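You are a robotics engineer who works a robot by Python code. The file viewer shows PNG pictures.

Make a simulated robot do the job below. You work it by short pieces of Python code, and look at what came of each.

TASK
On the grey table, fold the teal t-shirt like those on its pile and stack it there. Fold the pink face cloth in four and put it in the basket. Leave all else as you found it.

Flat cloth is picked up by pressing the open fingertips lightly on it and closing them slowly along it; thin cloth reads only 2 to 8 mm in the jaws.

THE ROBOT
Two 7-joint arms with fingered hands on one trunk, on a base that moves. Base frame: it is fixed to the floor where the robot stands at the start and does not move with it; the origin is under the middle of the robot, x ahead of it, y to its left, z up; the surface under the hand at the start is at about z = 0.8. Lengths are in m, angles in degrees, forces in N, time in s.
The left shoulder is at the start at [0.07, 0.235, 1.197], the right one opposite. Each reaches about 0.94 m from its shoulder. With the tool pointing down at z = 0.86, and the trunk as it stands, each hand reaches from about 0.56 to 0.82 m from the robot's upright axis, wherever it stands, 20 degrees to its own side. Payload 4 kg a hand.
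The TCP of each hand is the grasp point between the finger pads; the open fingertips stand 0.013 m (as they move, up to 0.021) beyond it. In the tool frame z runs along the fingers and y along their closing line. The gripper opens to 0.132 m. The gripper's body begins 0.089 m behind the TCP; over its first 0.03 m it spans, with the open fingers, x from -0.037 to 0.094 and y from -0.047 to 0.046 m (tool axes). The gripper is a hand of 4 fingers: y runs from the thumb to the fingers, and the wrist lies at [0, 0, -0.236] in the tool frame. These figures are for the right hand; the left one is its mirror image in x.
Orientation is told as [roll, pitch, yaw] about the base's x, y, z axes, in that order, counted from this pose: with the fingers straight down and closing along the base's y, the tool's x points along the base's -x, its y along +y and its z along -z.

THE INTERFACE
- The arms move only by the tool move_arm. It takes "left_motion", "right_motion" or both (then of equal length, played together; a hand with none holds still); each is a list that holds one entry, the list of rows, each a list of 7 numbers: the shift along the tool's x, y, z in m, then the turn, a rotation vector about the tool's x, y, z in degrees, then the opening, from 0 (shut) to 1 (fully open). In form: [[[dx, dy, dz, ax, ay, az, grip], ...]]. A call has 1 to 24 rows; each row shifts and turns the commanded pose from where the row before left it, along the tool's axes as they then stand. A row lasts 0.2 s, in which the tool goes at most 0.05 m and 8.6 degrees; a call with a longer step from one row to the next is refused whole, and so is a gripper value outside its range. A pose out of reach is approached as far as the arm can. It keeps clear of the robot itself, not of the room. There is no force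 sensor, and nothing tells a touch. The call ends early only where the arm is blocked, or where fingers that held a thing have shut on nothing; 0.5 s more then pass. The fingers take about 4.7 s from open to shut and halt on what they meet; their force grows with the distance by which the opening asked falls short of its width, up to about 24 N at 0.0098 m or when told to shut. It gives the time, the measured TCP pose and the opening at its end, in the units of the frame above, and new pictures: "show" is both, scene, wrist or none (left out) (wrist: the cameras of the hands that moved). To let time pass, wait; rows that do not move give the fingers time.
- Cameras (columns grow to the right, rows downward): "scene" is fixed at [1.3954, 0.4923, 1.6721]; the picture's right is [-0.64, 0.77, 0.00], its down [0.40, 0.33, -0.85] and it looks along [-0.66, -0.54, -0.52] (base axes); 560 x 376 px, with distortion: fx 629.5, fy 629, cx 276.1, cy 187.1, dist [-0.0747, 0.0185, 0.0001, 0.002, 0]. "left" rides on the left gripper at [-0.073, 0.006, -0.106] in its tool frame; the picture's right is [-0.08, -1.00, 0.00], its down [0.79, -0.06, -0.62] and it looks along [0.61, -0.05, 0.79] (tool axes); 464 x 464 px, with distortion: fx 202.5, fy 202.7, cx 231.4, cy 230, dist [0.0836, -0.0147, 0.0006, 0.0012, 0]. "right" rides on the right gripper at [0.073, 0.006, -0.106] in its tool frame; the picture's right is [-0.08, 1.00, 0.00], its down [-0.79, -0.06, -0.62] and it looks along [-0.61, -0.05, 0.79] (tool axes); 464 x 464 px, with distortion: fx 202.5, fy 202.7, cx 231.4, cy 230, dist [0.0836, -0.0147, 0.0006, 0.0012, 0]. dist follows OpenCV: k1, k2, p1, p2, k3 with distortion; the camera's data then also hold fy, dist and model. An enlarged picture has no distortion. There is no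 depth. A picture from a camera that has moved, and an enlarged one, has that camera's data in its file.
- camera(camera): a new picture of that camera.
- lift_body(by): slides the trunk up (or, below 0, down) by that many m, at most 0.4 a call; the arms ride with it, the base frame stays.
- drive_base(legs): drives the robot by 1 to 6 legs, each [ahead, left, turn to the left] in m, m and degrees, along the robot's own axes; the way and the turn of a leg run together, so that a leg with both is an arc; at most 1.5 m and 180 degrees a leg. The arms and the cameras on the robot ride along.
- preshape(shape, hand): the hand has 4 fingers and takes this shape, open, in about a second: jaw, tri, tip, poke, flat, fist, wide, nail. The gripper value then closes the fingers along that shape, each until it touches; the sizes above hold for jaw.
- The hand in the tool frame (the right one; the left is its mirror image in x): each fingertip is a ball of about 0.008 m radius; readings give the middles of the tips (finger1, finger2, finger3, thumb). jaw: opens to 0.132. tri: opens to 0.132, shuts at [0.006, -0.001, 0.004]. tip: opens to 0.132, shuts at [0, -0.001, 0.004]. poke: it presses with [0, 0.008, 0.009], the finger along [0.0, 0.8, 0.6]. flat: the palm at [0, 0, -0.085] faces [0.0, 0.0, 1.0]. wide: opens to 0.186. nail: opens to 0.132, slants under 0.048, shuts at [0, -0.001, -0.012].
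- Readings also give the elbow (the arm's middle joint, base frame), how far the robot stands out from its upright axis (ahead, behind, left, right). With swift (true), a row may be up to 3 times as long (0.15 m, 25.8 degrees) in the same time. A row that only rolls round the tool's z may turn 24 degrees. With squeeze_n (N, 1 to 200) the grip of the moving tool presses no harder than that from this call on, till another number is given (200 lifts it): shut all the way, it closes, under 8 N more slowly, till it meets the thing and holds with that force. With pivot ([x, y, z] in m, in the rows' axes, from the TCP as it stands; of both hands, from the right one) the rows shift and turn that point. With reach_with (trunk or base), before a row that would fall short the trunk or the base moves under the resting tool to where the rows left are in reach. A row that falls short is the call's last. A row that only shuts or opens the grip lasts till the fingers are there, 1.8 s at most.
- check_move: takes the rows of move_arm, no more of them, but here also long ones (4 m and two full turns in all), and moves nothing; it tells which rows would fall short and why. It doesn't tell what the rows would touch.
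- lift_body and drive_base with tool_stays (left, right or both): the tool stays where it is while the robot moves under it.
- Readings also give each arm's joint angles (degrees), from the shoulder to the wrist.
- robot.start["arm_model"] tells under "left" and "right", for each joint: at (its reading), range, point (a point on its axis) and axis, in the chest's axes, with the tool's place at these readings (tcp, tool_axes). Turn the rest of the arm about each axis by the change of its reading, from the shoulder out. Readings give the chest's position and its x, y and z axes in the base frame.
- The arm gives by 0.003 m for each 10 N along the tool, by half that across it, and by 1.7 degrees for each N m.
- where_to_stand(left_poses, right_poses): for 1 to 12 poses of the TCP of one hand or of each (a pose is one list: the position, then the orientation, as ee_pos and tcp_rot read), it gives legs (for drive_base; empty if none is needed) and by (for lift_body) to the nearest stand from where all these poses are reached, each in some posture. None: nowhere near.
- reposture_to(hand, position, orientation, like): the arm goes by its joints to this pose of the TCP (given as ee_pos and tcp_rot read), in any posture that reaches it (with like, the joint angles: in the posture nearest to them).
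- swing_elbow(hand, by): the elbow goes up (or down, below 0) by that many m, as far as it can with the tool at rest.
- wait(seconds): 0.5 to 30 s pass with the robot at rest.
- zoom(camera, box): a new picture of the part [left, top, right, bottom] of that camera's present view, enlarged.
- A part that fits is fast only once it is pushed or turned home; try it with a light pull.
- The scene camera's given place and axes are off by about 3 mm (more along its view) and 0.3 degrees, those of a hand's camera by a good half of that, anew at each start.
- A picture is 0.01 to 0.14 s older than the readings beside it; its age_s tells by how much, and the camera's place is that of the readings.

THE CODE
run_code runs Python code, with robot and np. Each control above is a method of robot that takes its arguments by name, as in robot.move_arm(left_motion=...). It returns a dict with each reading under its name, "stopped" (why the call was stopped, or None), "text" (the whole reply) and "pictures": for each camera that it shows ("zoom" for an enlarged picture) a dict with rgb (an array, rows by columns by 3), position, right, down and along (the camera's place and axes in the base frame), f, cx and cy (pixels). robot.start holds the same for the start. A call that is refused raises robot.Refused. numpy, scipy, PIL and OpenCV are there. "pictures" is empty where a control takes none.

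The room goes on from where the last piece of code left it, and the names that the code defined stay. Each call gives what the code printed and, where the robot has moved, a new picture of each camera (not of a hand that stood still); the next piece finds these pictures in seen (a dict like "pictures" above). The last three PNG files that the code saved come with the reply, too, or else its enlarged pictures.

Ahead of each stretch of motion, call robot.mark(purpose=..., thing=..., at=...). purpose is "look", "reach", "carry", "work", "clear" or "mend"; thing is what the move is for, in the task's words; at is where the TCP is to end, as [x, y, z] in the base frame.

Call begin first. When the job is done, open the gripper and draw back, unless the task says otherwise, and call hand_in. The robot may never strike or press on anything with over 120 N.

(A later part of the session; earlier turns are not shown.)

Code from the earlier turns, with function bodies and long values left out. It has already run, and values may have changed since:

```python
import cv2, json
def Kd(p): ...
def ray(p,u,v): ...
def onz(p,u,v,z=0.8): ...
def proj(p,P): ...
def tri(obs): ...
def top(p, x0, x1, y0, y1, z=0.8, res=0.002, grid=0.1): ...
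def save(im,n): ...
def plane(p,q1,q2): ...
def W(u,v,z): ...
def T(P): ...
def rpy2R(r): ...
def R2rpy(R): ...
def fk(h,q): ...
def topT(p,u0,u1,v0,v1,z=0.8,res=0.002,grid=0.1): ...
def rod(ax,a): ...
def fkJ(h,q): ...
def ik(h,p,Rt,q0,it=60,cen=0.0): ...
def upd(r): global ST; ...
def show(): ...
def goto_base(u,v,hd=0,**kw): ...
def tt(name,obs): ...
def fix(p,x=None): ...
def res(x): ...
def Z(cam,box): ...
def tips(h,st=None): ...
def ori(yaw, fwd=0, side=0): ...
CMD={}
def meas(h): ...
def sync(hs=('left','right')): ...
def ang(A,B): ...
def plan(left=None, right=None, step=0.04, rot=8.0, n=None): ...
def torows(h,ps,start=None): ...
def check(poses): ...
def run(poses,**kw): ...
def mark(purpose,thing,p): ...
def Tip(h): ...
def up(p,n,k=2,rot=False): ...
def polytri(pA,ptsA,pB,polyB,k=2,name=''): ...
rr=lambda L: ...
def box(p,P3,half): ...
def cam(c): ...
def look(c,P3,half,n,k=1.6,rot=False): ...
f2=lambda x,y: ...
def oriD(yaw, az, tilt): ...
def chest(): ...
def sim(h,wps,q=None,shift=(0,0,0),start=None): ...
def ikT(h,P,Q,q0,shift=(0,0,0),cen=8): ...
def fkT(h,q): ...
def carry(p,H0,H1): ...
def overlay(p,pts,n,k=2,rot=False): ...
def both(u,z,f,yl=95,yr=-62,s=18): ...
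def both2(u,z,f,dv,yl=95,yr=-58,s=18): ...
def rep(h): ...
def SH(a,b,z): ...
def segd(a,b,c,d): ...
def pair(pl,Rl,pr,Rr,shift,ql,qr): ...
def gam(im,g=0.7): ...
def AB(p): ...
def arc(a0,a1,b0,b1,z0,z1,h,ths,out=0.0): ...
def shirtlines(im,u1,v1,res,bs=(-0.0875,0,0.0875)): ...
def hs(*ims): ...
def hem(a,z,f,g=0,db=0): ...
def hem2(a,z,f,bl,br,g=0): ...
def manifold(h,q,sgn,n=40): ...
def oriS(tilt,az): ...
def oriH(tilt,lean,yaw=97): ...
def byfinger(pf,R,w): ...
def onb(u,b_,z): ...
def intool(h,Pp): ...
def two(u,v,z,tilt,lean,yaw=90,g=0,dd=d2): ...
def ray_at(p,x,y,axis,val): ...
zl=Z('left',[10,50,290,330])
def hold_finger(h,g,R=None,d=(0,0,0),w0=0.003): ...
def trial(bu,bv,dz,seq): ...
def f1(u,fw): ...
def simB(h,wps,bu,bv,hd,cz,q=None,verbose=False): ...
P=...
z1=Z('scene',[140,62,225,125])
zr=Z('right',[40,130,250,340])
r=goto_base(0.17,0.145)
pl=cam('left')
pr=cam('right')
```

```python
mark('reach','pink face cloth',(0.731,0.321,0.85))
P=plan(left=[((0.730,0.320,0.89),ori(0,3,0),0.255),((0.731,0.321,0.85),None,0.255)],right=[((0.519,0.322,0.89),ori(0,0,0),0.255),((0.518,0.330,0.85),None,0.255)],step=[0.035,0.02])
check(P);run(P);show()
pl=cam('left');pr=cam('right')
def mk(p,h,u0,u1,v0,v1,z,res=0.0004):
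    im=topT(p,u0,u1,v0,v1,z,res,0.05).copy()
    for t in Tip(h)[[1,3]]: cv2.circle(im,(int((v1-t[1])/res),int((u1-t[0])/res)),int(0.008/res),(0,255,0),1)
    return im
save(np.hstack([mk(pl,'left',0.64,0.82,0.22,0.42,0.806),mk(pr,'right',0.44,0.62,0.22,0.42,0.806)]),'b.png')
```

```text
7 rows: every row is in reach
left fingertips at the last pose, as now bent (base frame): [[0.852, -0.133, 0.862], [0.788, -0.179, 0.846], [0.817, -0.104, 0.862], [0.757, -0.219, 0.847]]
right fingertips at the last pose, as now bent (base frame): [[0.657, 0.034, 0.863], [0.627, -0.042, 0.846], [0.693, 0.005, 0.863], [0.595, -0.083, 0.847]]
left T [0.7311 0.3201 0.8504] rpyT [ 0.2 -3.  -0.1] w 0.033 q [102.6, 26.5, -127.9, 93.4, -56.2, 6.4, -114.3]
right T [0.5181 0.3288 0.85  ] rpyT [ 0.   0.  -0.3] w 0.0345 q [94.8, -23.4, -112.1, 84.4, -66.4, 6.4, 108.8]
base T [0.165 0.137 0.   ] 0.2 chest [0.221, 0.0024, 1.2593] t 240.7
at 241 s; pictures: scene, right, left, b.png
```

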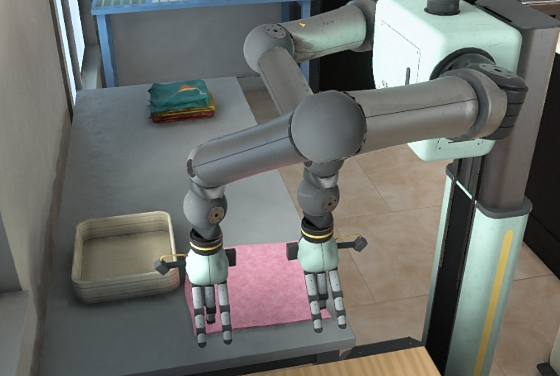

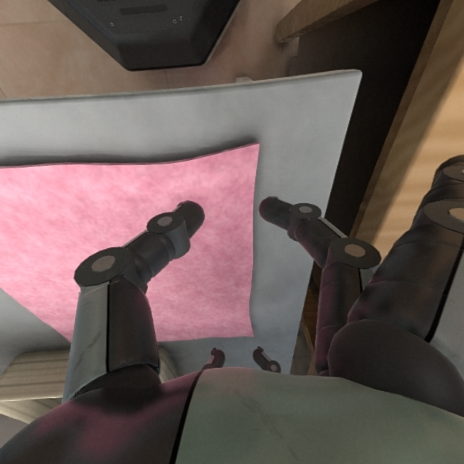

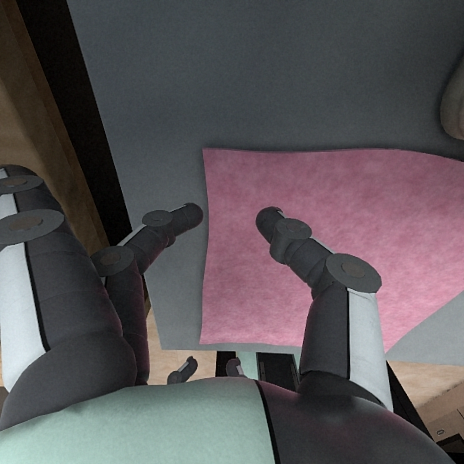

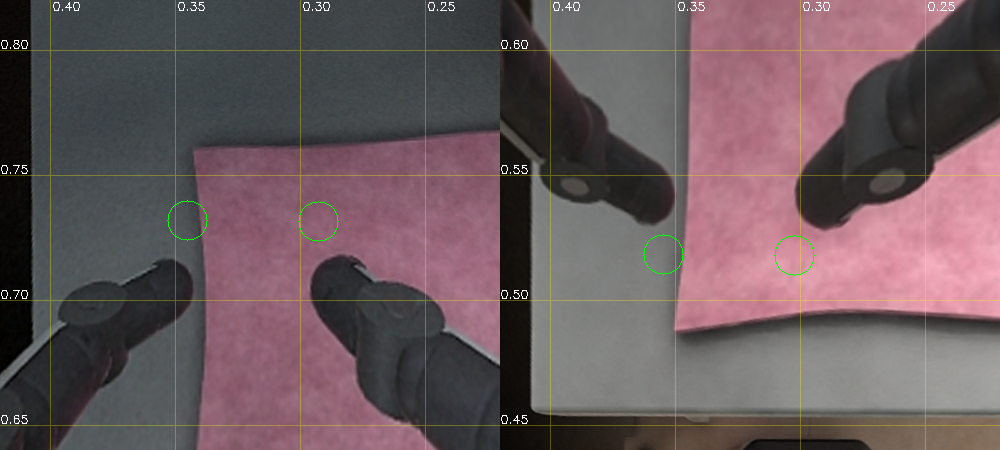

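```python
mark('reach','pink face cloth',(0.731,0.321,0.817))
P1=plan(left=[((0.731,0.321,0.826),None,0.255),((0.731,0.321,0.817),None,0.255)],right=[((0.522,0.328,0.825),None,0.255),((0.522,0.328,0.8155),None,0.255)],step=[0.014,0.006])
check(P1);run(P1);rep('left');rep('right')
P2=plan(left=[(None,None,0.0)],right=[(None,None,0.0)],n=9)
run(P2,squeeze_n=14);rep('left');rep('right')
zl=Z('left',[130,100,330,300]);zr=Z('right',[130,100,330,300]);save(np.hstack([zl['rgb'],zr['rgb']]),'a.png')
```

```text
4 rows: every row is in reach
left fingertips at the last pose, as now bent (base frame): [[0.853, -0.133, 0.829], [0.788, -0.179, 0.813], [0.817, -0.104, 0.829], [0.757, -0.219, 0.814]]
right fingertips at the last pose, as now bent (base frame): [[0.659, 0.03, 0.828], [0.629, -0.046, 0.811], [0.695, 0.001, 0.828], [0.597, -0.087, 0.813]]
 off right [ 0.0001 -0.001   0.0019] 0.3
left cmd [0.731 0.321 0.817] meas [0.7308 0.3198 0.818 ] w 0.0333 [[-0.0221, 0.1003, -0.0097], [-0.0004, 0.0249, 0.0051], [0.023, 0.1018, -0.0122], [-0.0001, -0.0273, 0.0032]] 241.8
right cmd [0.522  0.328  0.8155] meas [0.5221 0.327  0.8174] w 0.0345 [[0.0231, 0.1034, -0.0122], [-0.0001, 0.0259, 0.0048], [-0.0232, 0.1032, -0.0111], [0.0002, -0.0266, 0.0031]] 241.8
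left cmd [0.731 0.321 0.817] meas [0.7309 0.3196 0.8178] w 0.004 [[-0.023, 0.0774, 0.0047], [0.0, 0.0038, 0.0024], [0.0235, 0.0785, 0.0039], [0.0002, -0.0074, 0.0017]] 245.1
right cmd [0.522  0.328  0.8155] meas [0.5227 0.3268 0.8165] w 0.0105 [[0.0233, 0.0865, 0.0009], [0.0001, 0.0085, 0.0032], [-0.0228, 0.0777, 0.0043], [0.0005, -0.0116, 0.0021]] 245.1
at 245 s; pictures: scene, right, left, a.png
```

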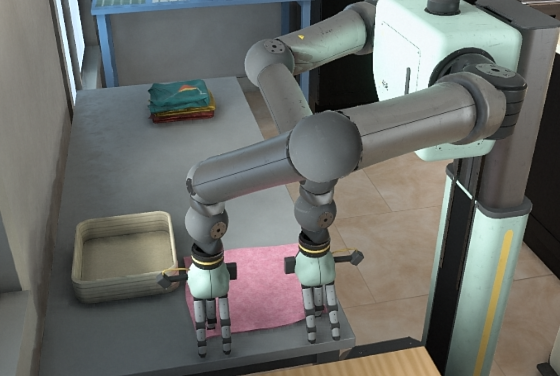

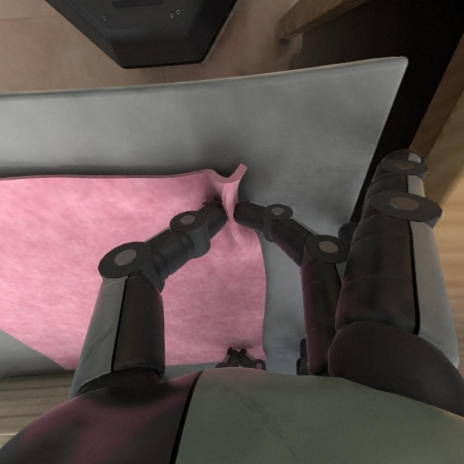

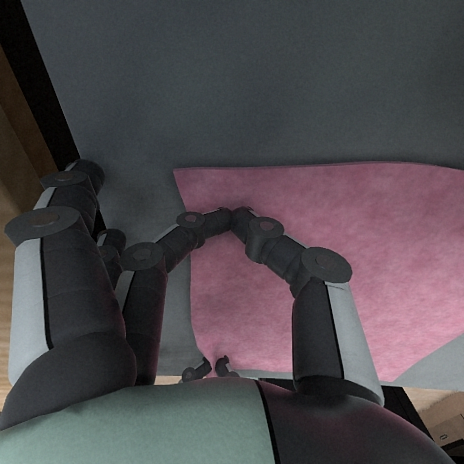

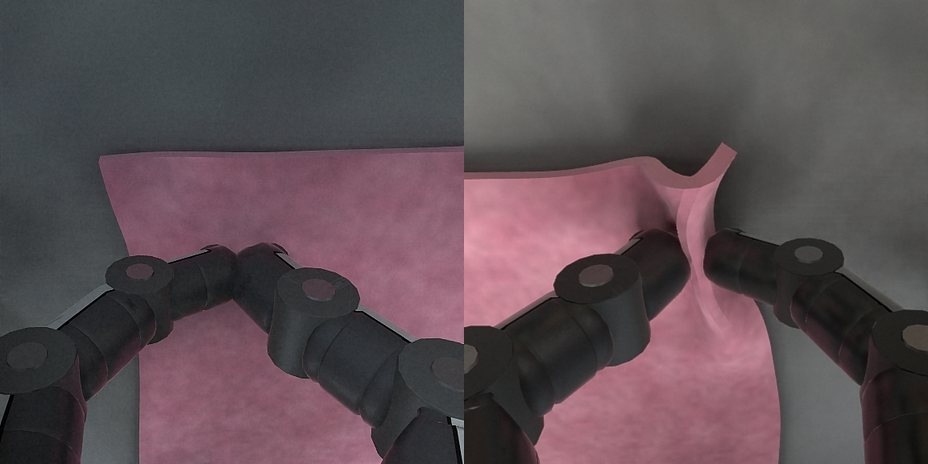

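```python
pl=cam('left');pr=cam('right');ps=cam('scene')
save(np.hstack([mk(pl,'left',0.62,0.82,0.22,0.42,0.806),mk(ps,'left',0.62,0.82,0.22,0.42,0.806)]),'b.png')
zp=Z('scene',[170,220,350,360]);up(zp,'a.png',2)
```

```text
at 245 s; pictures: b.png, a.png
```

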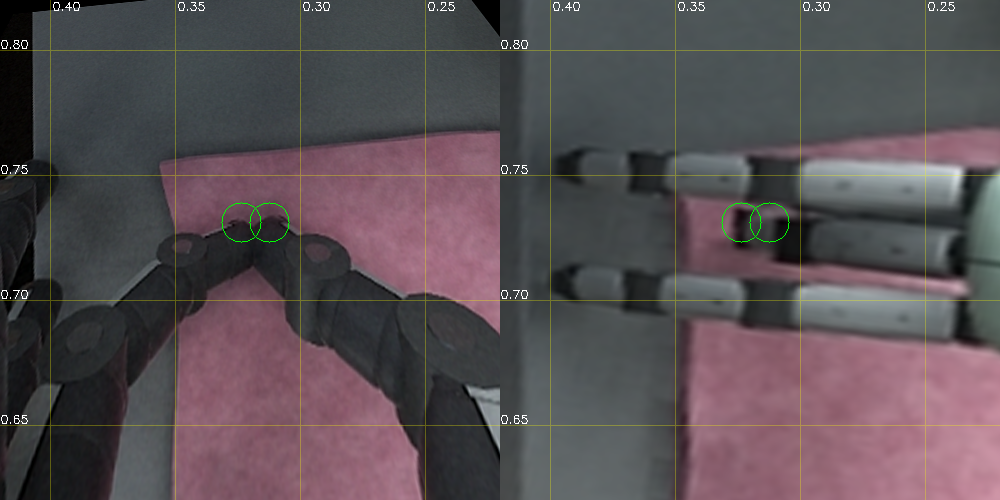

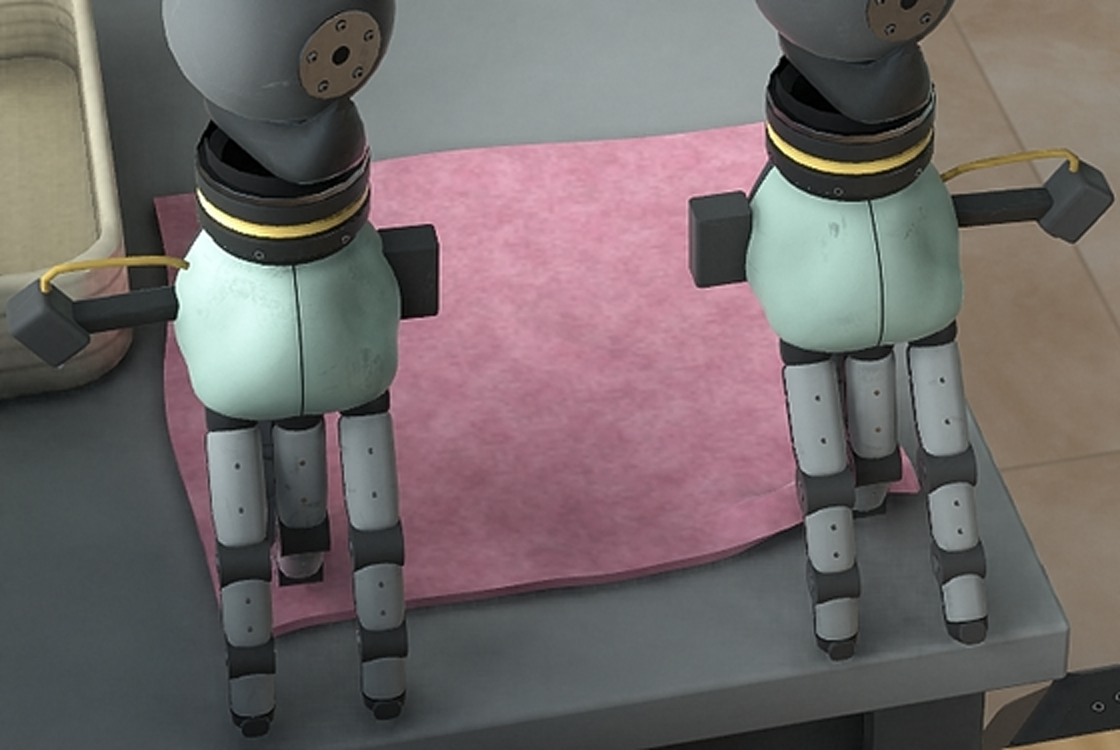

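```python
mark('mend','pink face cloth',(0.727,0.332,0.8145))
P1=plan(left=[((0.730,0.323,0.827),ori(0,2,-1),0.0),((0.727,0.332,0.828),None,0.255),((0.727,0.332,0.828),None,0.255),((0.727,0.332,0.8143),None,0.255)],n=[1,6,1,3])
run(P1);rep('left')
pl=cam('left');save(mk(pl,'left',0.62,0.82,0.22,0.42,0.806),'b.png')
P2=plan(left=[(None,None,0.0)],n=9)
run(P2,squeeze_n=14);rep('left');rep('right')
zl=Z('left',[130,100,330,300]);zr=Z('right',[130,100,330,300]);save(np.hstack([zl['rgb'],zr['rgb']]),'a.png')
```

```text
off left [-0.0003 -0.0018  0.002 ] 0.4
left cmd [0.727  0.332  0.8143] meas [0.7267 0.3302 0.8163] w 0.034 [[-0.0223, 0.1021, -0.0121], [-0.001, 0.0251, 0.0047], [0.0234, 0.1017, -0.011], [0.0007, -0.0255, 0.0031]] 247.6
 off left [-0.0004 -0.002   0.0019] 0.2
left cmd [0.727  0.332  0.8143] meas [0.7266 0.33   0.8162] w 0.0105 [[-0.0222, 0.0896, -0.0008], [0.0002, 0.0077, 0.0028], [0.0232, 0.0839, 0.0001], [0.0002, -0.0122, 0.0015]] 250.2
right cmd [0.522  0.328  0.8155] meas [0.5229 0.3266 0.8165] w 0.0105 [[0.0227, 0.0872, -0.0001], [0.0001, 0.0085, 0.0032], [-0.0228, 0.0777, 0.0043], [0.0005, -0.0116, 0.0021]] 250.2
at 250 s; pictures: scene, left, b.png, a.png
```

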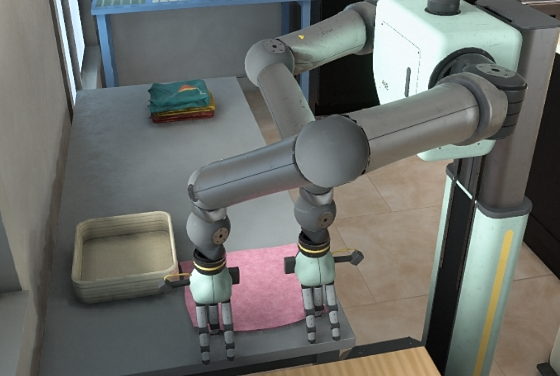

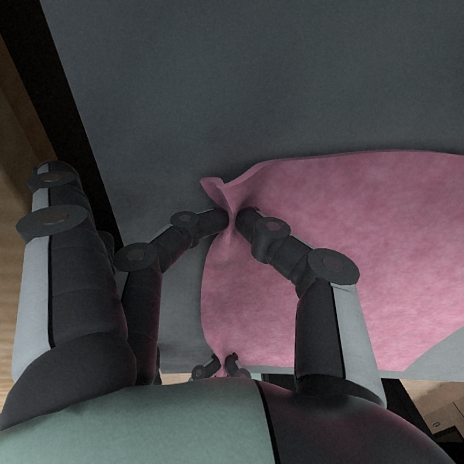

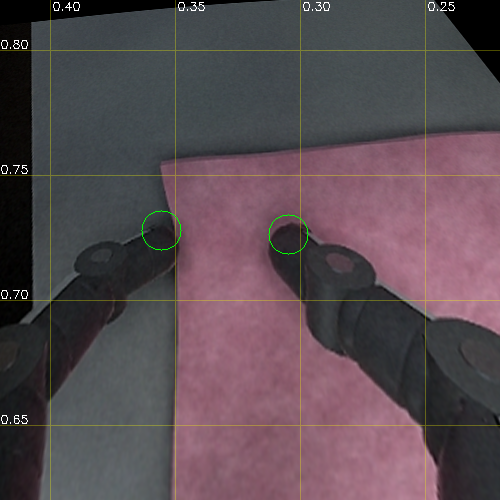

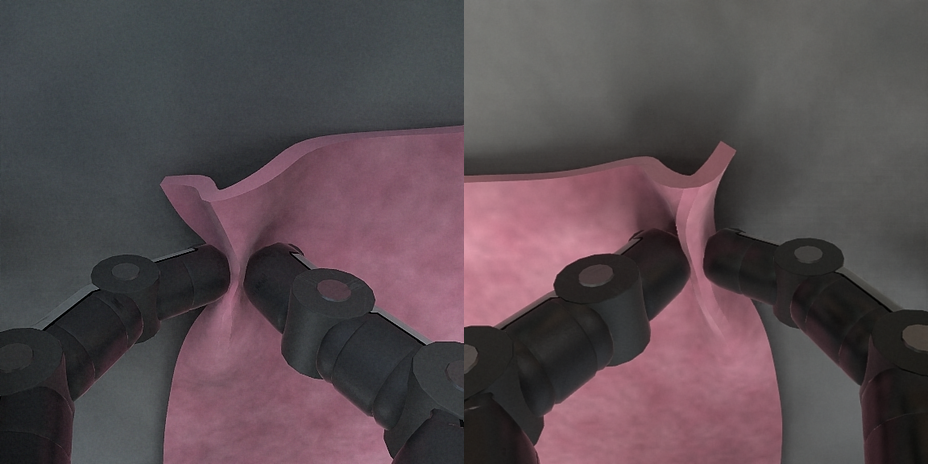

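```python
ps=cam('scene');pr=cam('right');pl=cam('left')
zp=Z('scene',[170,220,350,360]);up(zp,'a.png',2)
save(topT(zp,0.44,0.82,0.0,0.42,0.806,0.0006,0.05),'b.png')
```

```text
at 250 s; pictures: a.png, b.png
```

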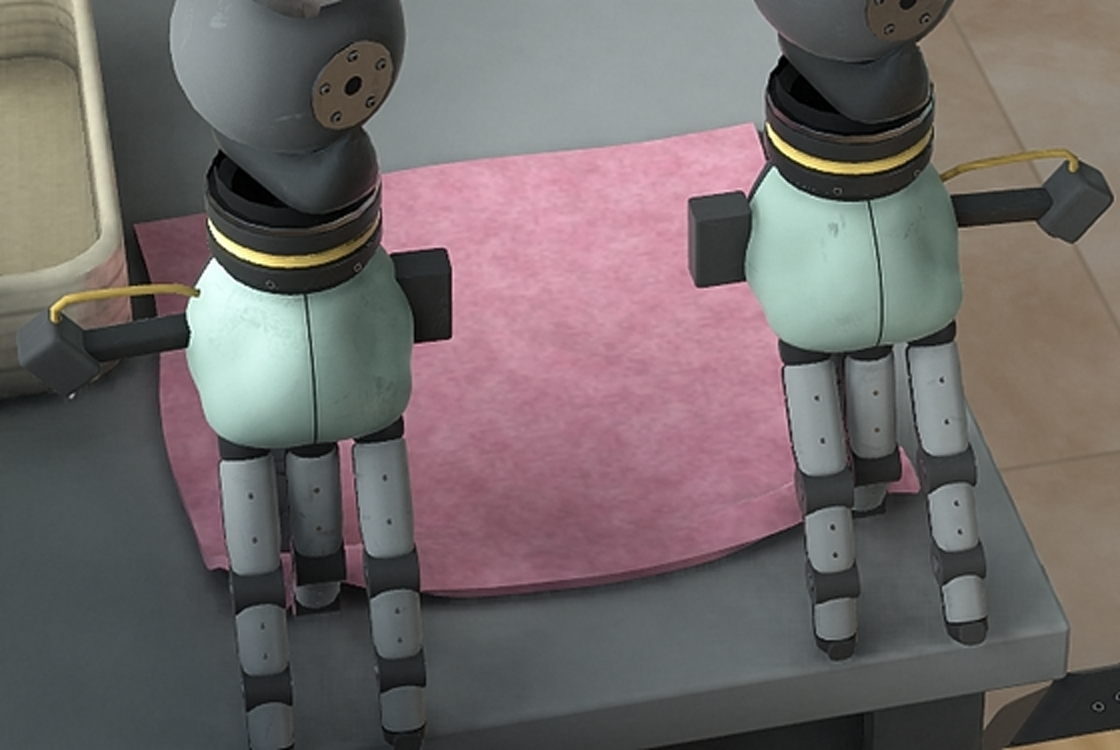

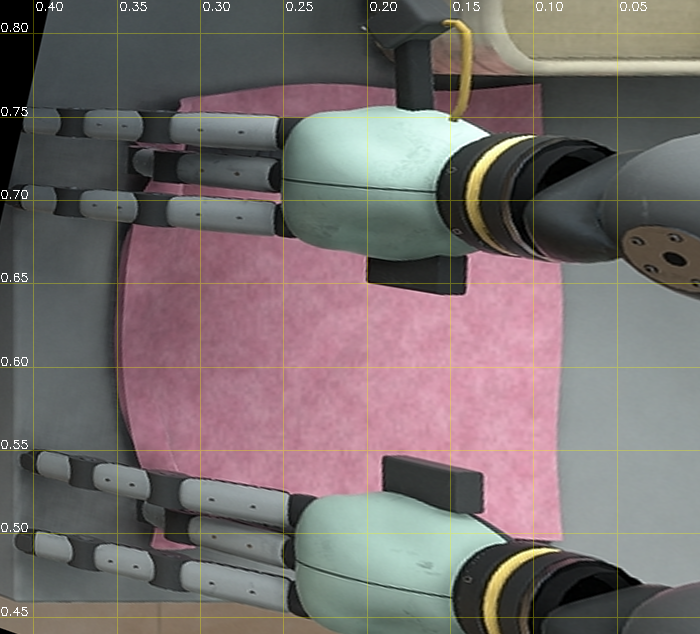

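```python
mark('work','pink face cloth',(0.736,0.147,0.853))
L=[];Rr=[]
for th in (22,50,80,110,135,152):
    s=th/180;c=np.cos(np.radians(th));z=0.816+0.08*np.sin(np.radians(th))
    L.append(((0.727+0.011*s,0.233+0.097*c,z),ori(2.5*s,2+3*s,14*s),0.0))
    Rr.append(((0.522+0.007*s,0.224+0.103*c,z),ori(2.5*s,0,18*s),0.0))
P=plan(left=L,right=Rr,step=0.025)
check(P);run(P,squeeze_n=14);show()
zp=Z('scene',[165,200,350,345]);up(zp,'a.png',2)
```

```text
14 rows: every row is in reach
left fingertips at the last pose, as now bent (base frame): [[0.738, -0.281, 0.875], [0.675, -0.332, 0.852], [0.699, -0.258, 0.868], [0.663, -0.348, 0.849]]
right fingertips at the last pose, as now bent (base frame): [[0.528, -0.141, 0.876], [0.502, -0.216, 0.853], [0.561, -0.174, 0.871], [0.491, -0.231, 0.849]]
 off left [-0.0005 -0.0033  0.0004] 0.3
 off right [ 0.0005 -0.0033 -0.0006] 0.3
left T [0.7358 0.1441 0.854 ] rpyT [11.7 -5.2  1.7] w 0.009 q [96.4, -6.6, -121.6, 69.9, -71.9, 9.3, -101.3]
right T [0.5285 0.1297 0.853 ] rpyT [15.2 -0.8  2. ] w 0.01 q [91.3, 23.9, -112.9, 124.4, -55.2, -13.6, 93.0]
base T [0.165 0.137 0.   ] 0.2 chest [0.2185, -0.0003, 1.2588] t 253.5
at 254 s; pictures: scene, right, left, a.png
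```

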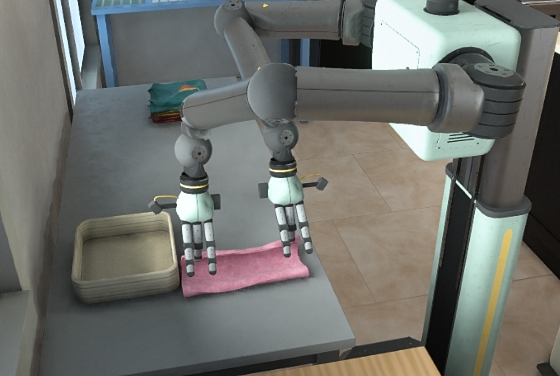

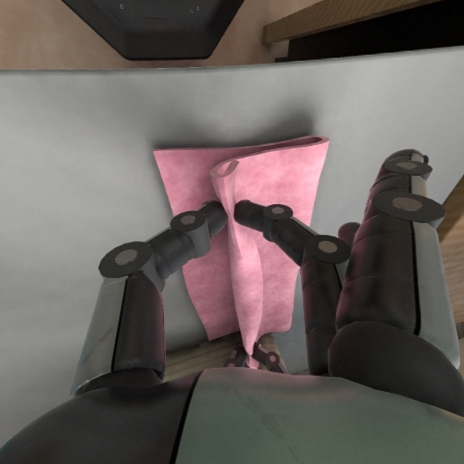

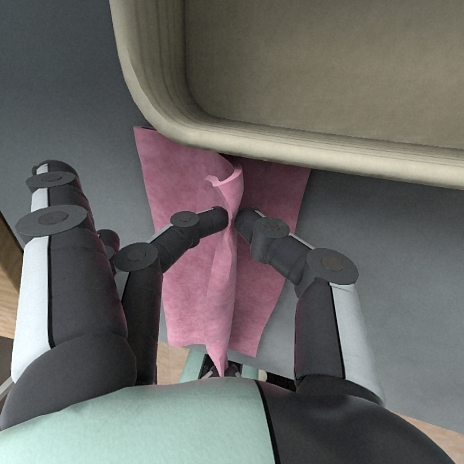

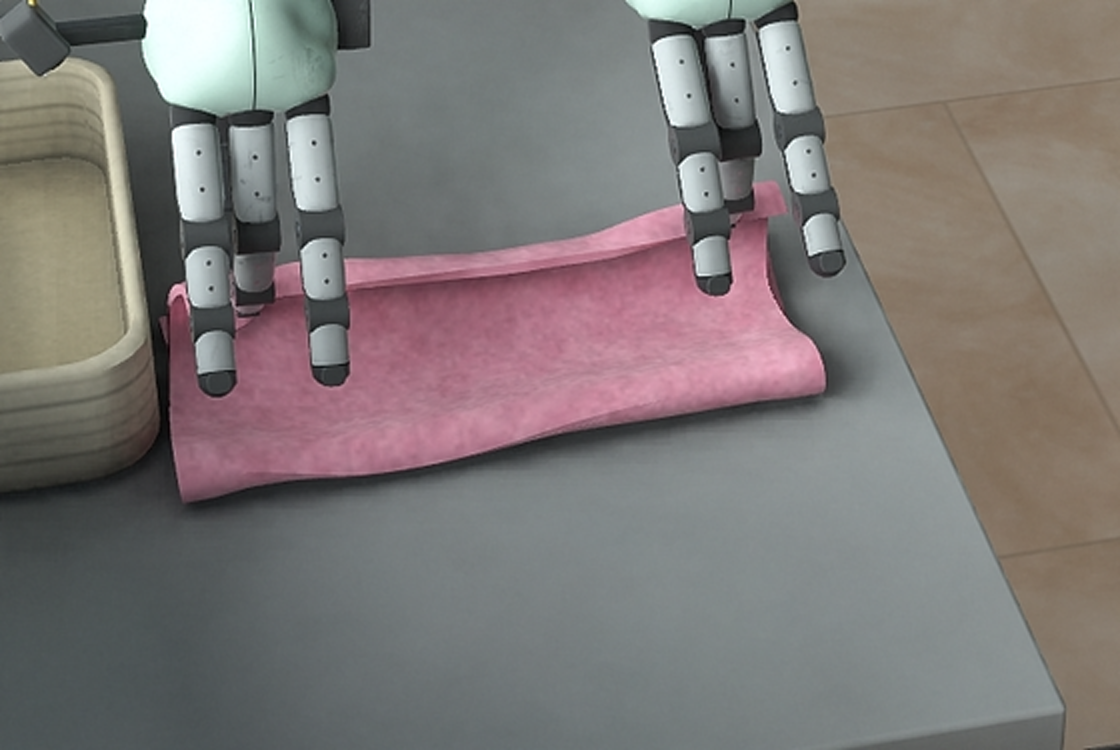

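```python
pl=cam('left');pr=cam('right')
save(np.hstack([mk(pl,'left',0.62,0.82,0.06,0.26,0.806),mk(pr,'right',0.44,0.64,0.06,0.26,0.806)]),'b.png')
zl=Z('left',[130,100,330,300]);zr=Z('right',[140,100,340,300]);save(cv2.resize(np.hstack([zl['rgb'],zr['rgb']]),None,fx=1.3,fy=1.3),'a.png')
```

```text
at 254 s; pictures: b.png, a.png
```

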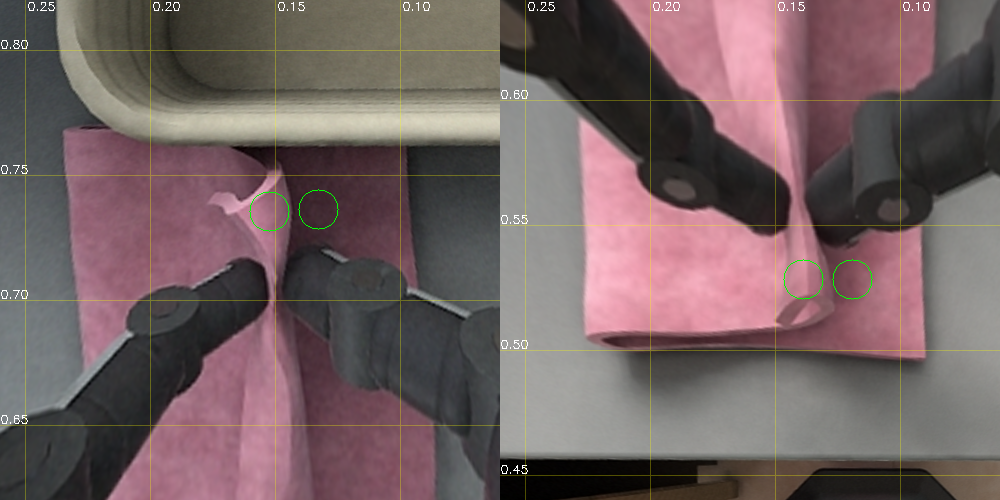

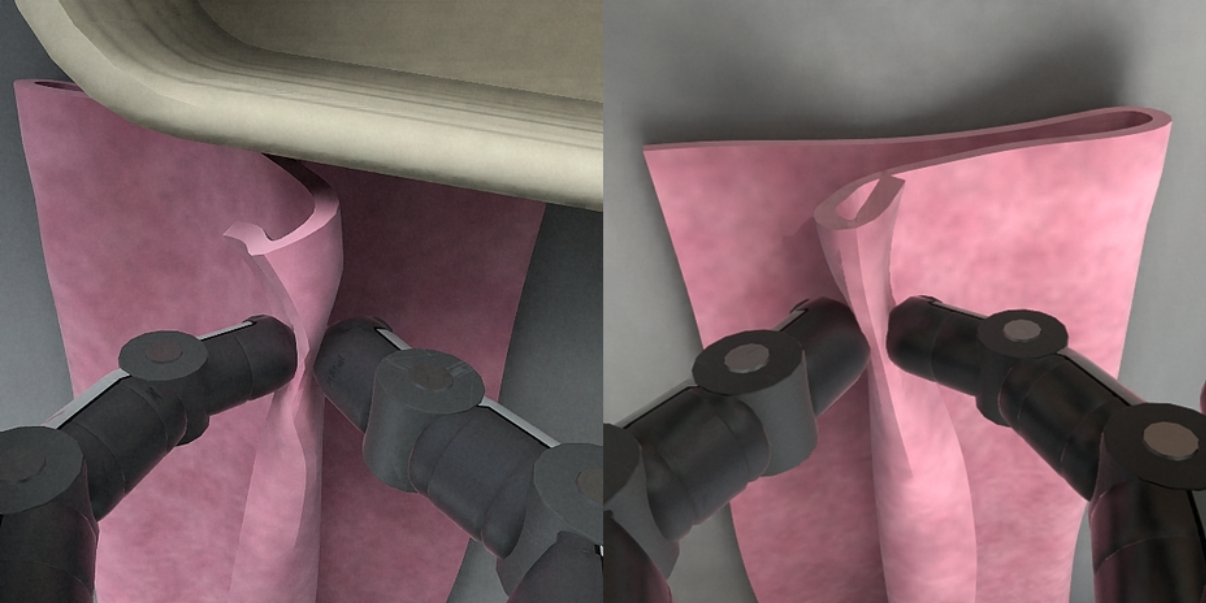

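```python
mark('work','pink face cloth',(0.737,0.133,0.835))
P=plan(left=[((0.7365,0.135,0.835),ori(2.5,5,12),0.0)],right=[((0.527,0.123,0.835),ori(2.5,0,16),0.0)],step=0.012)
run(P,squeeze_n=14)
L=[hold_finger('left',0.33,ori(2.5,5,8),(0,-0.004,0),w0=0.005)]
Rr=[hold_finger('right',0.33,ori(2.5,0,9),(0,-0.004,0),w0=0.005)]
print(L[0][0],Rr[0][0])
mark('clear','pink face cloth',tuple(L[0][0]))
P=plan(left=L,right=Rr,n=8);check(P);run(P);show();print(Tip('left').round(3),Tip('right').round(3))
zp=Z('scene',[165,200,350,345]);up(zp,'a.png',2)
```

```text
[0.73741941 0.11214303 0.83314664] [0.52784098 0.10030749 0.83330984]
8 rows: every row is in reach
left fingertips at the last pose, as now bent (base frame): [[0.718, -0.308, 0.849], [0.654, -0.36, 0.831], [0.677, -0.287, 0.84], [0.642, -0.377, 0.83]]
right fingertips at the last pose, as now bent (base frame): [[0.509, -0.165, 0.847], [0.482, -0.241, 0.832], [0.541, -0.198, 0.842], [0.471, -0.258, 0.83]]
left T [0.7377 0.1111 0.8333] rpyT [ 7.9 -5.3  2.1] w 0.0415 q [93.2, -9.1, -121.4, 65.3, -68.5, 8.8, -101.6]
right T [0.5283 0.0994 0.8338] rpyT [ 9.2 -0.6  2.6] w 0.0405 q [91.5, 22.6, -116.0, 123.1, -58.2, -13.9, 93.2]
base T [0.165 0.137 0.   ] 0.2 chest [0.2188, 0.0003, 1.2606] t 257.3
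[[0.754 0.212 0.861]
 [0.737 0.141 0.832]
 [0.709 0.209 0.857]
 [0.74  0.081 0.826]] [[0.501 0.194 0.857]
 [0.527 0.129 0.834]
 [0.546 0.2   0.862]
 [0.53  0.071 0.825]]
at 257 s; pictures: scene, right, left, a.png
```

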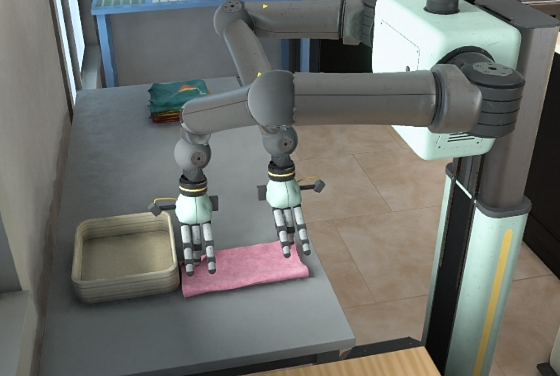

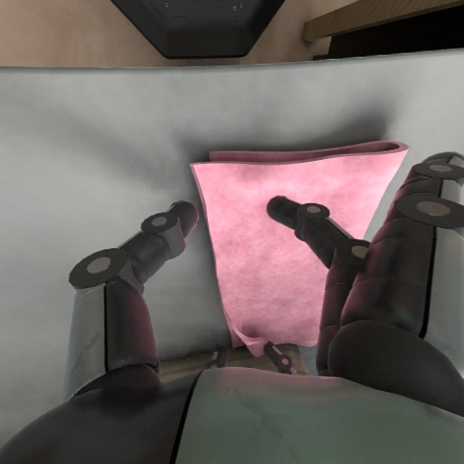

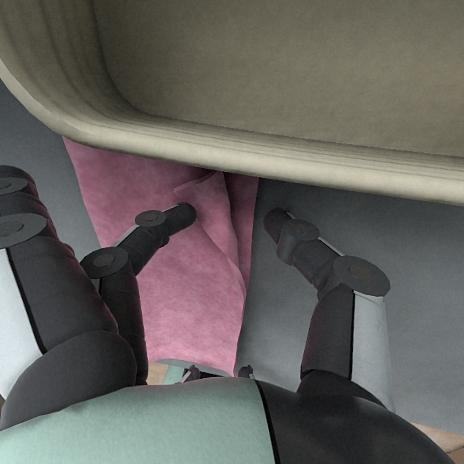

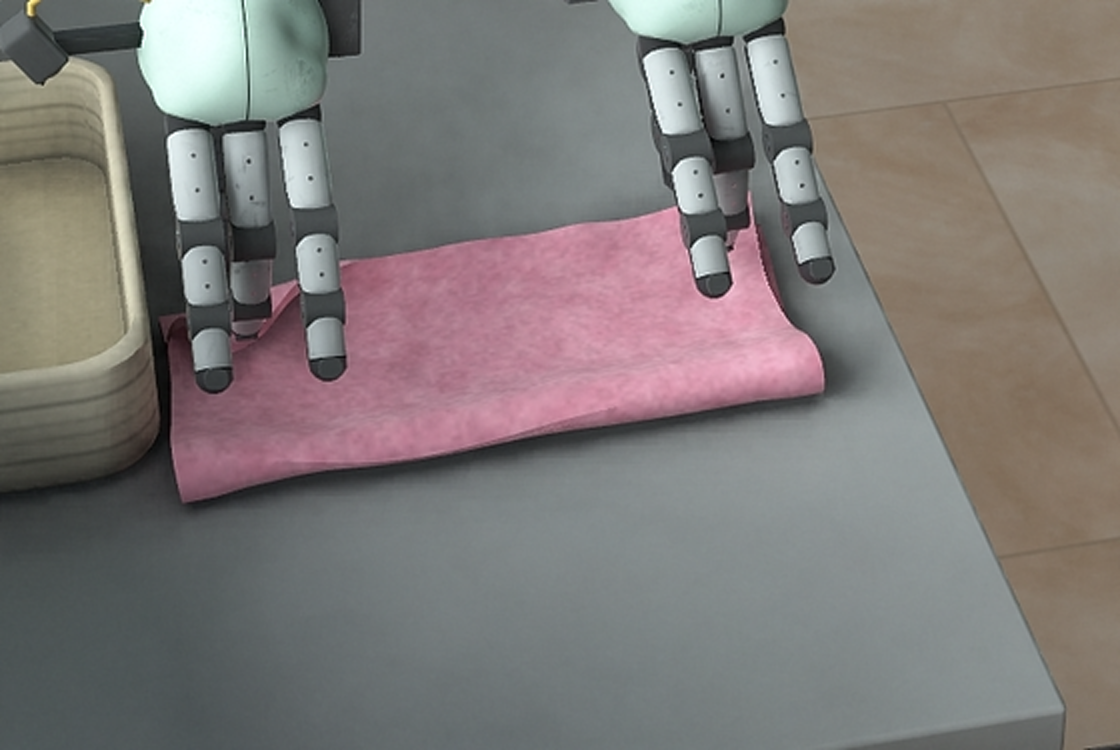

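```python
zl=Z('left',[130,140,290,300]);zr=Z('right',[205,300,305,400]);save(cv2.resize(np.hstack([zl['rgb'],zr['rgb']]),None,fx=1.3,fy=1.3),'a.png')
zp=Z('scene',[172,245,237,290]);up(zp,'b.png',1.6)
```

```text
at 257 s; pictures: a.png, b.png
```

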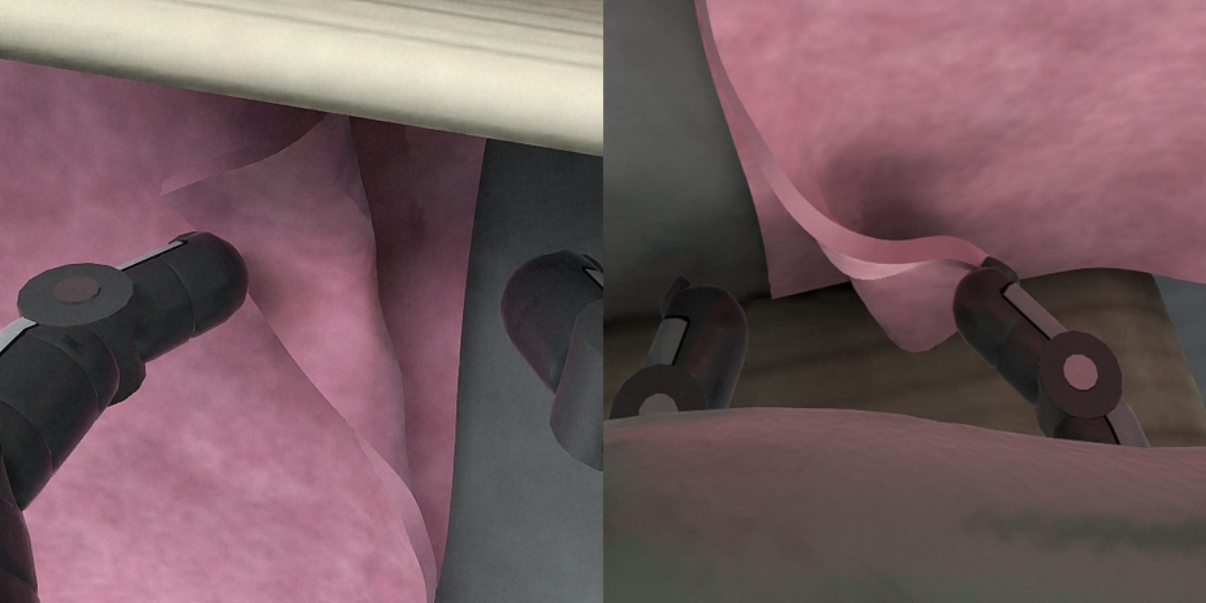

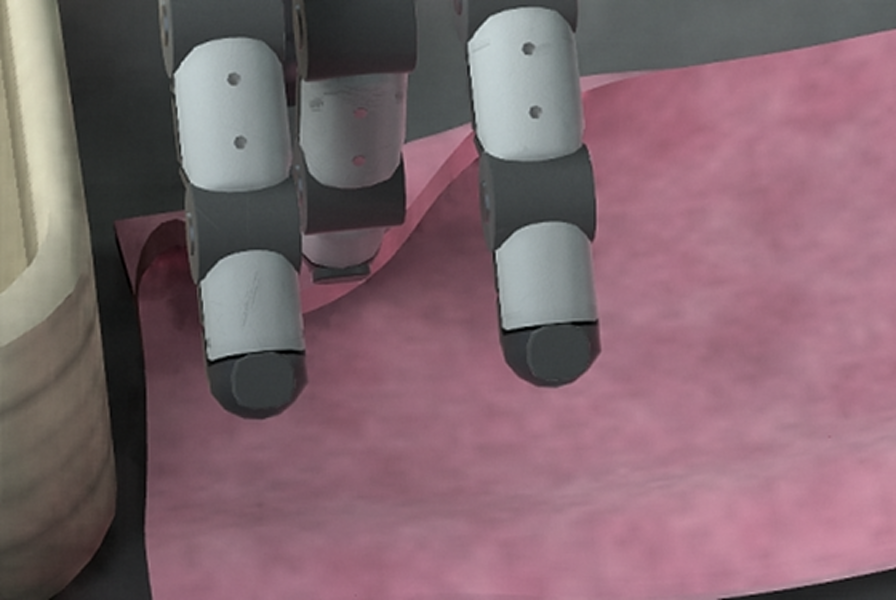

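```python
mark('clear','pink face cloth',(0.73,0.10,0.90))
P=plan(left=[((0.7375,0.098,0.846),ori(2.5,5,8),0.33),((0.735,0.092,0.868),ori(2.5,4,6),0.33),((0.725,0.105,0.905),ori(10,2,2),0.33)],
       right=[((0.528,0.097,0.846),None,0.33),((0.530,0.094,0.868),ori(4,0,9),0.33),((0.535,0.088,0.905),ori(12,0,9),0.33)],step=[0.012,0.02,0.03])
check(P);run(P);show()
zp=Z('scene',[165,200,350,345]);up(zp,'a.png',2)
save(topT(zp,0.44,0.82,0.0,0.30,0.811,0.0006,0.05),'b.png')
```

```text
6 rows: every row is in reach
left fingertips at the last pose, as now bent (base frame): [[0.702, -0.286, 0.921], [0.648, -0.339, 0.901], [0.662, -0.264, 0.919], [0.62, -0.392, 0.9]]
right fingertips at the last pose, as now bent (base frame): [[0.496, -0.166, 0.927], [0.489, -0.235, 0.905], [0.539, -0.182, 0.934], [0.462, -0.289, 0.896]]
 off right [ 0.0016 -0.0013  0.0002] 0.5
left T [0.7255 0.1035 0.9053] rpyT [ 1.7 -2.3 10. ] w 0.0425 q [99.1, -1.6, -112.3, 74.6, -72.0, 12.0, -93.5]
right T [0.5366 0.0867 0.9052] rpyT [ 9.3 -2.  11.8] w 0.0425 q [101.1, 26.6, -111.6, 129.1, -61.7, -4.4, 87.8]
base T [0.165 0.137 0.   ] 0.2 chest [0.2188, -0.0004, 1.2592] t 259.1
at 259 s; pictures: scene, right, left, a.png, b.png
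```

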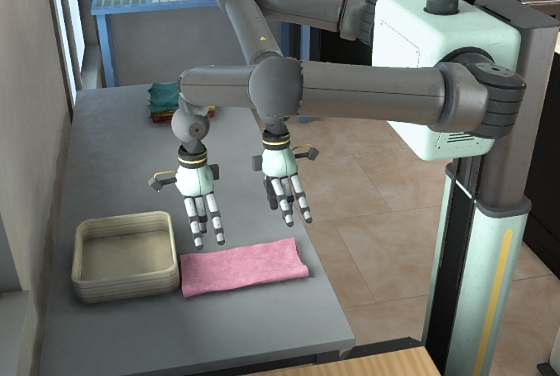

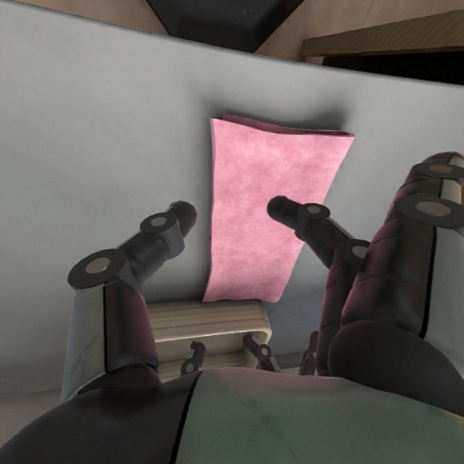

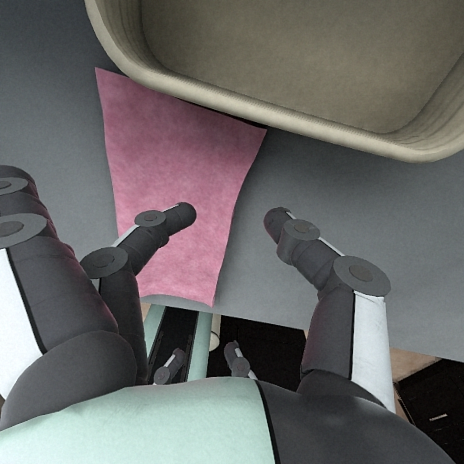

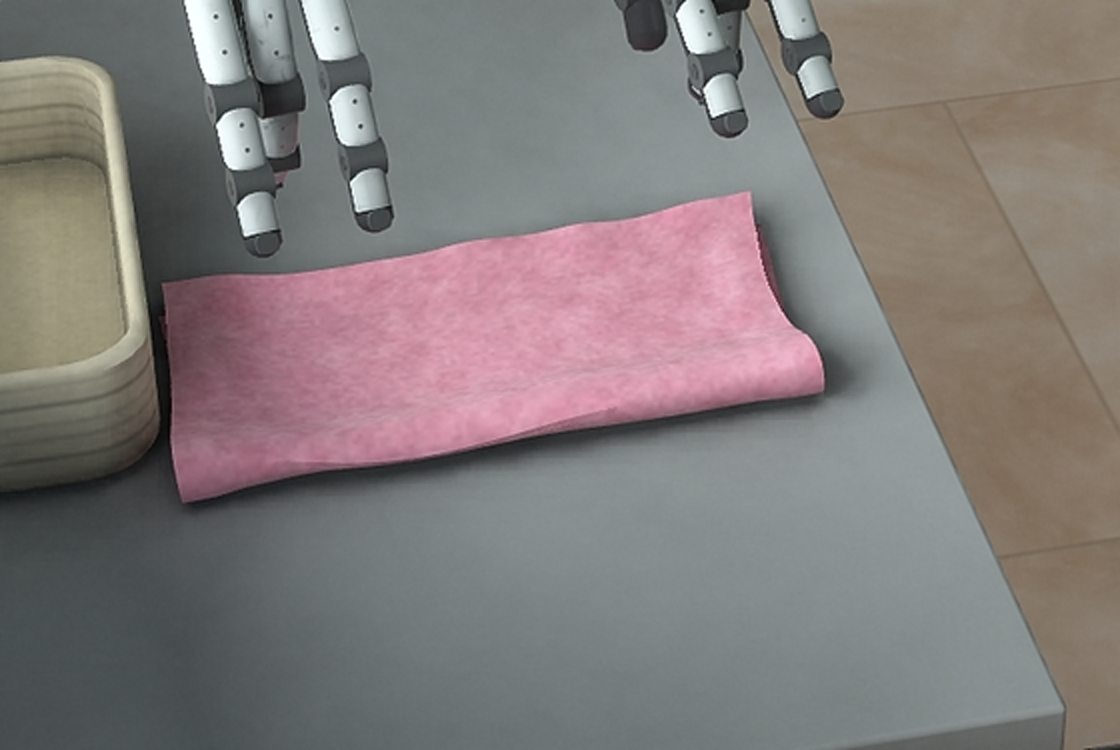

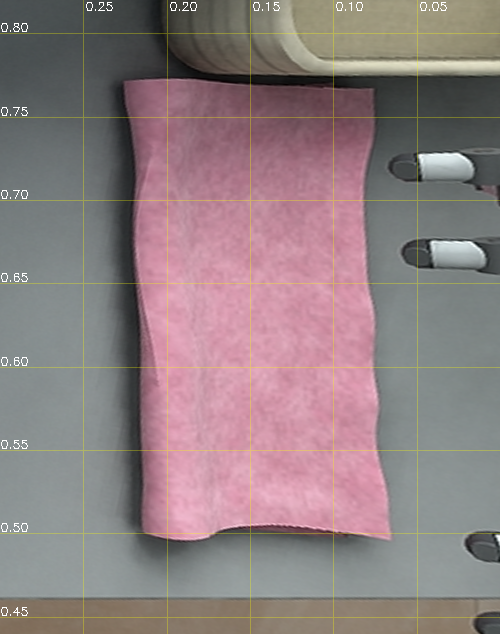

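```python
pl=cam('left');pr=cam('right')
save(np.hstack([topT(pl,0.46,0.82,0.04,0.28,0.811,0.0006,0.05),topT(pr,0.46,0.82,0.04,0.28,0.811,0.0006,0.05)]),'b.png')
G=0.31
def tw(u,v,z,tilt=0,g=0,lean=15,yaw=91.5): return two(u,v,z,tilt,lean,yaw,g,0.046)
a=tw(0.634,0.157,0.87,g=G);b=tw(0.634,0.157,0.819,g=G)
P=plan(left=[((0.70,0.185,0.91),ori(52,-4,-8),G),a[0],b[0]],right=[((0.575,0.085,0.91),ori(55,4,12),G),a[1],b[1]],step=0.03,rot=8.4)
check(P)
for bu in (0.28,0.32):
  for cz in (1.2,1.258):
    seq=[tw(0.66,0.157,0.97),tw(0.79,0.082,0.975,-10),tw(0.86,0.082,0.91,-15),tw(0.925,0.082,0.845,-15),tw(0.945,0.082,0.85,-8),tw(0.93,0.082,0.97,0)]
    print(bu,cz,[simB(h,[w[i][:2] for w in seq],bu,0.10,0,cz) for i,h in enumerate(('left','right'))])
```

```text
13 rows: every row is in reach
left fingertips at the last pose, as now bent (base frame): [[0.556, -0.15, 0.825], [0.598, -0.214, 0.814], [0.529, -0.185, 0.836], [0.647, -0.25, 0.815]]
right fingertips at the last pose, as now bent (base frame): [[0.475, -0.267, 0.821], [0.545, -0.287, 0.814], [0.497, -0.229, 0.837], [0.595, -0.324, 0.815]]
0.28 1.2 [(np.float64(0.0), np.float64(7.0)), (np.float64(0.0), np.float64(10.0))]
0.28 1.258 [(np.float64(0.0), np.float64(7.0)), (np.float64(0.0), np.float64(5.0))]
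0.32 1.2 [(np.float64(0.007), np.float64(2.0)), (np.float64(0.0), np.float64(10.0))]
0.32 1.258 [(np.float64(0.003), np.float64(2.0)), (np.float64(0.0), np.float64(11.0))]
at 259 s; pictures: scene, b.png
```

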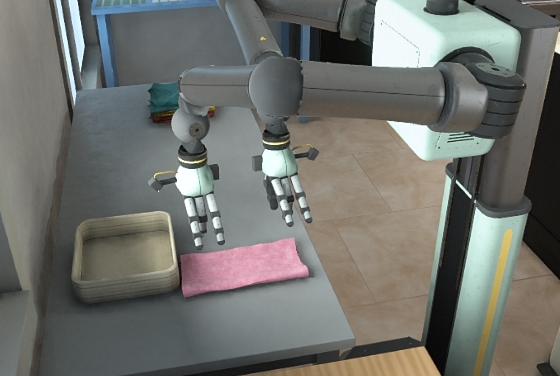

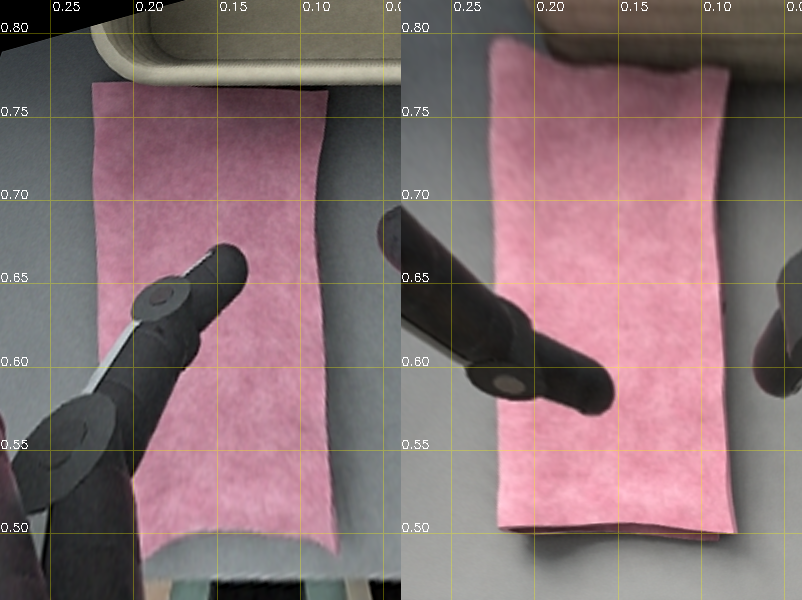

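```python
mark('reach','pink face cloth',(0.634,0.201,0.819))
a=tw(0.634,0.156,0.865,g=G);b=tw(0.634,0.156,0.83,g=G);c=tw(0.634,0.156,0.8175,g=G)
P=plan(left=[((0.70,0.185,0.91),ori(52,-4,-8),G),a[0],b[0],c[0]],right=[((0.575,0.085,0.91),ori(55,4,12),G),a[1],b[1],c[1]],step=[0.03,0.03,0.018,0.007],rot=8.4)
run(P);rep('left');rep('right')
zl=Z('left',[100,70,360,330]);zr=Z('right',[100,70,360,330]);save(np.hstack([zl['rgb'],zr['rgb']]),'a.png')
print(Tip('left').round(3),Tip('right').round(3))
```

```text
off right [0.0013 0.0002 0.0029] 0.5
left cmd [0.6328 0.202  0.8175] meas [0.6323 0.2018 0.8194] w 0.041 [[-0.0223, 0.1026, -0.0121], [-0.0007, 0.0284, 0.0048], [0.023, 0.1019, -0.0121], [-0.0009, -0.0313, 0.0034]] 262.6
right cmd [0.6352 0.11   0.8175] meas [0.6365 0.1102 0.8204] w 0.0398 [[0.0226, 0.0986, -0.008], [-0.0004, 0.0293, 0.0048], [-0.0226, 0.1031, -0.0119], [-0.0002, -0.0295, 0.0042]] 262.6
[[0.529 0.224 0.825]
 [0.604 0.201 0.815]
 [0.531 0.18  0.837]
 [0.664 0.203 0.816]] [[0.539 0.084 0.822]
 [0.607 0.111 0.816]
 [0.533 0.126 0.837]
 [0.666 0.112 0.817]]
at 263 s; pictures: scene, right, left, a.png
```

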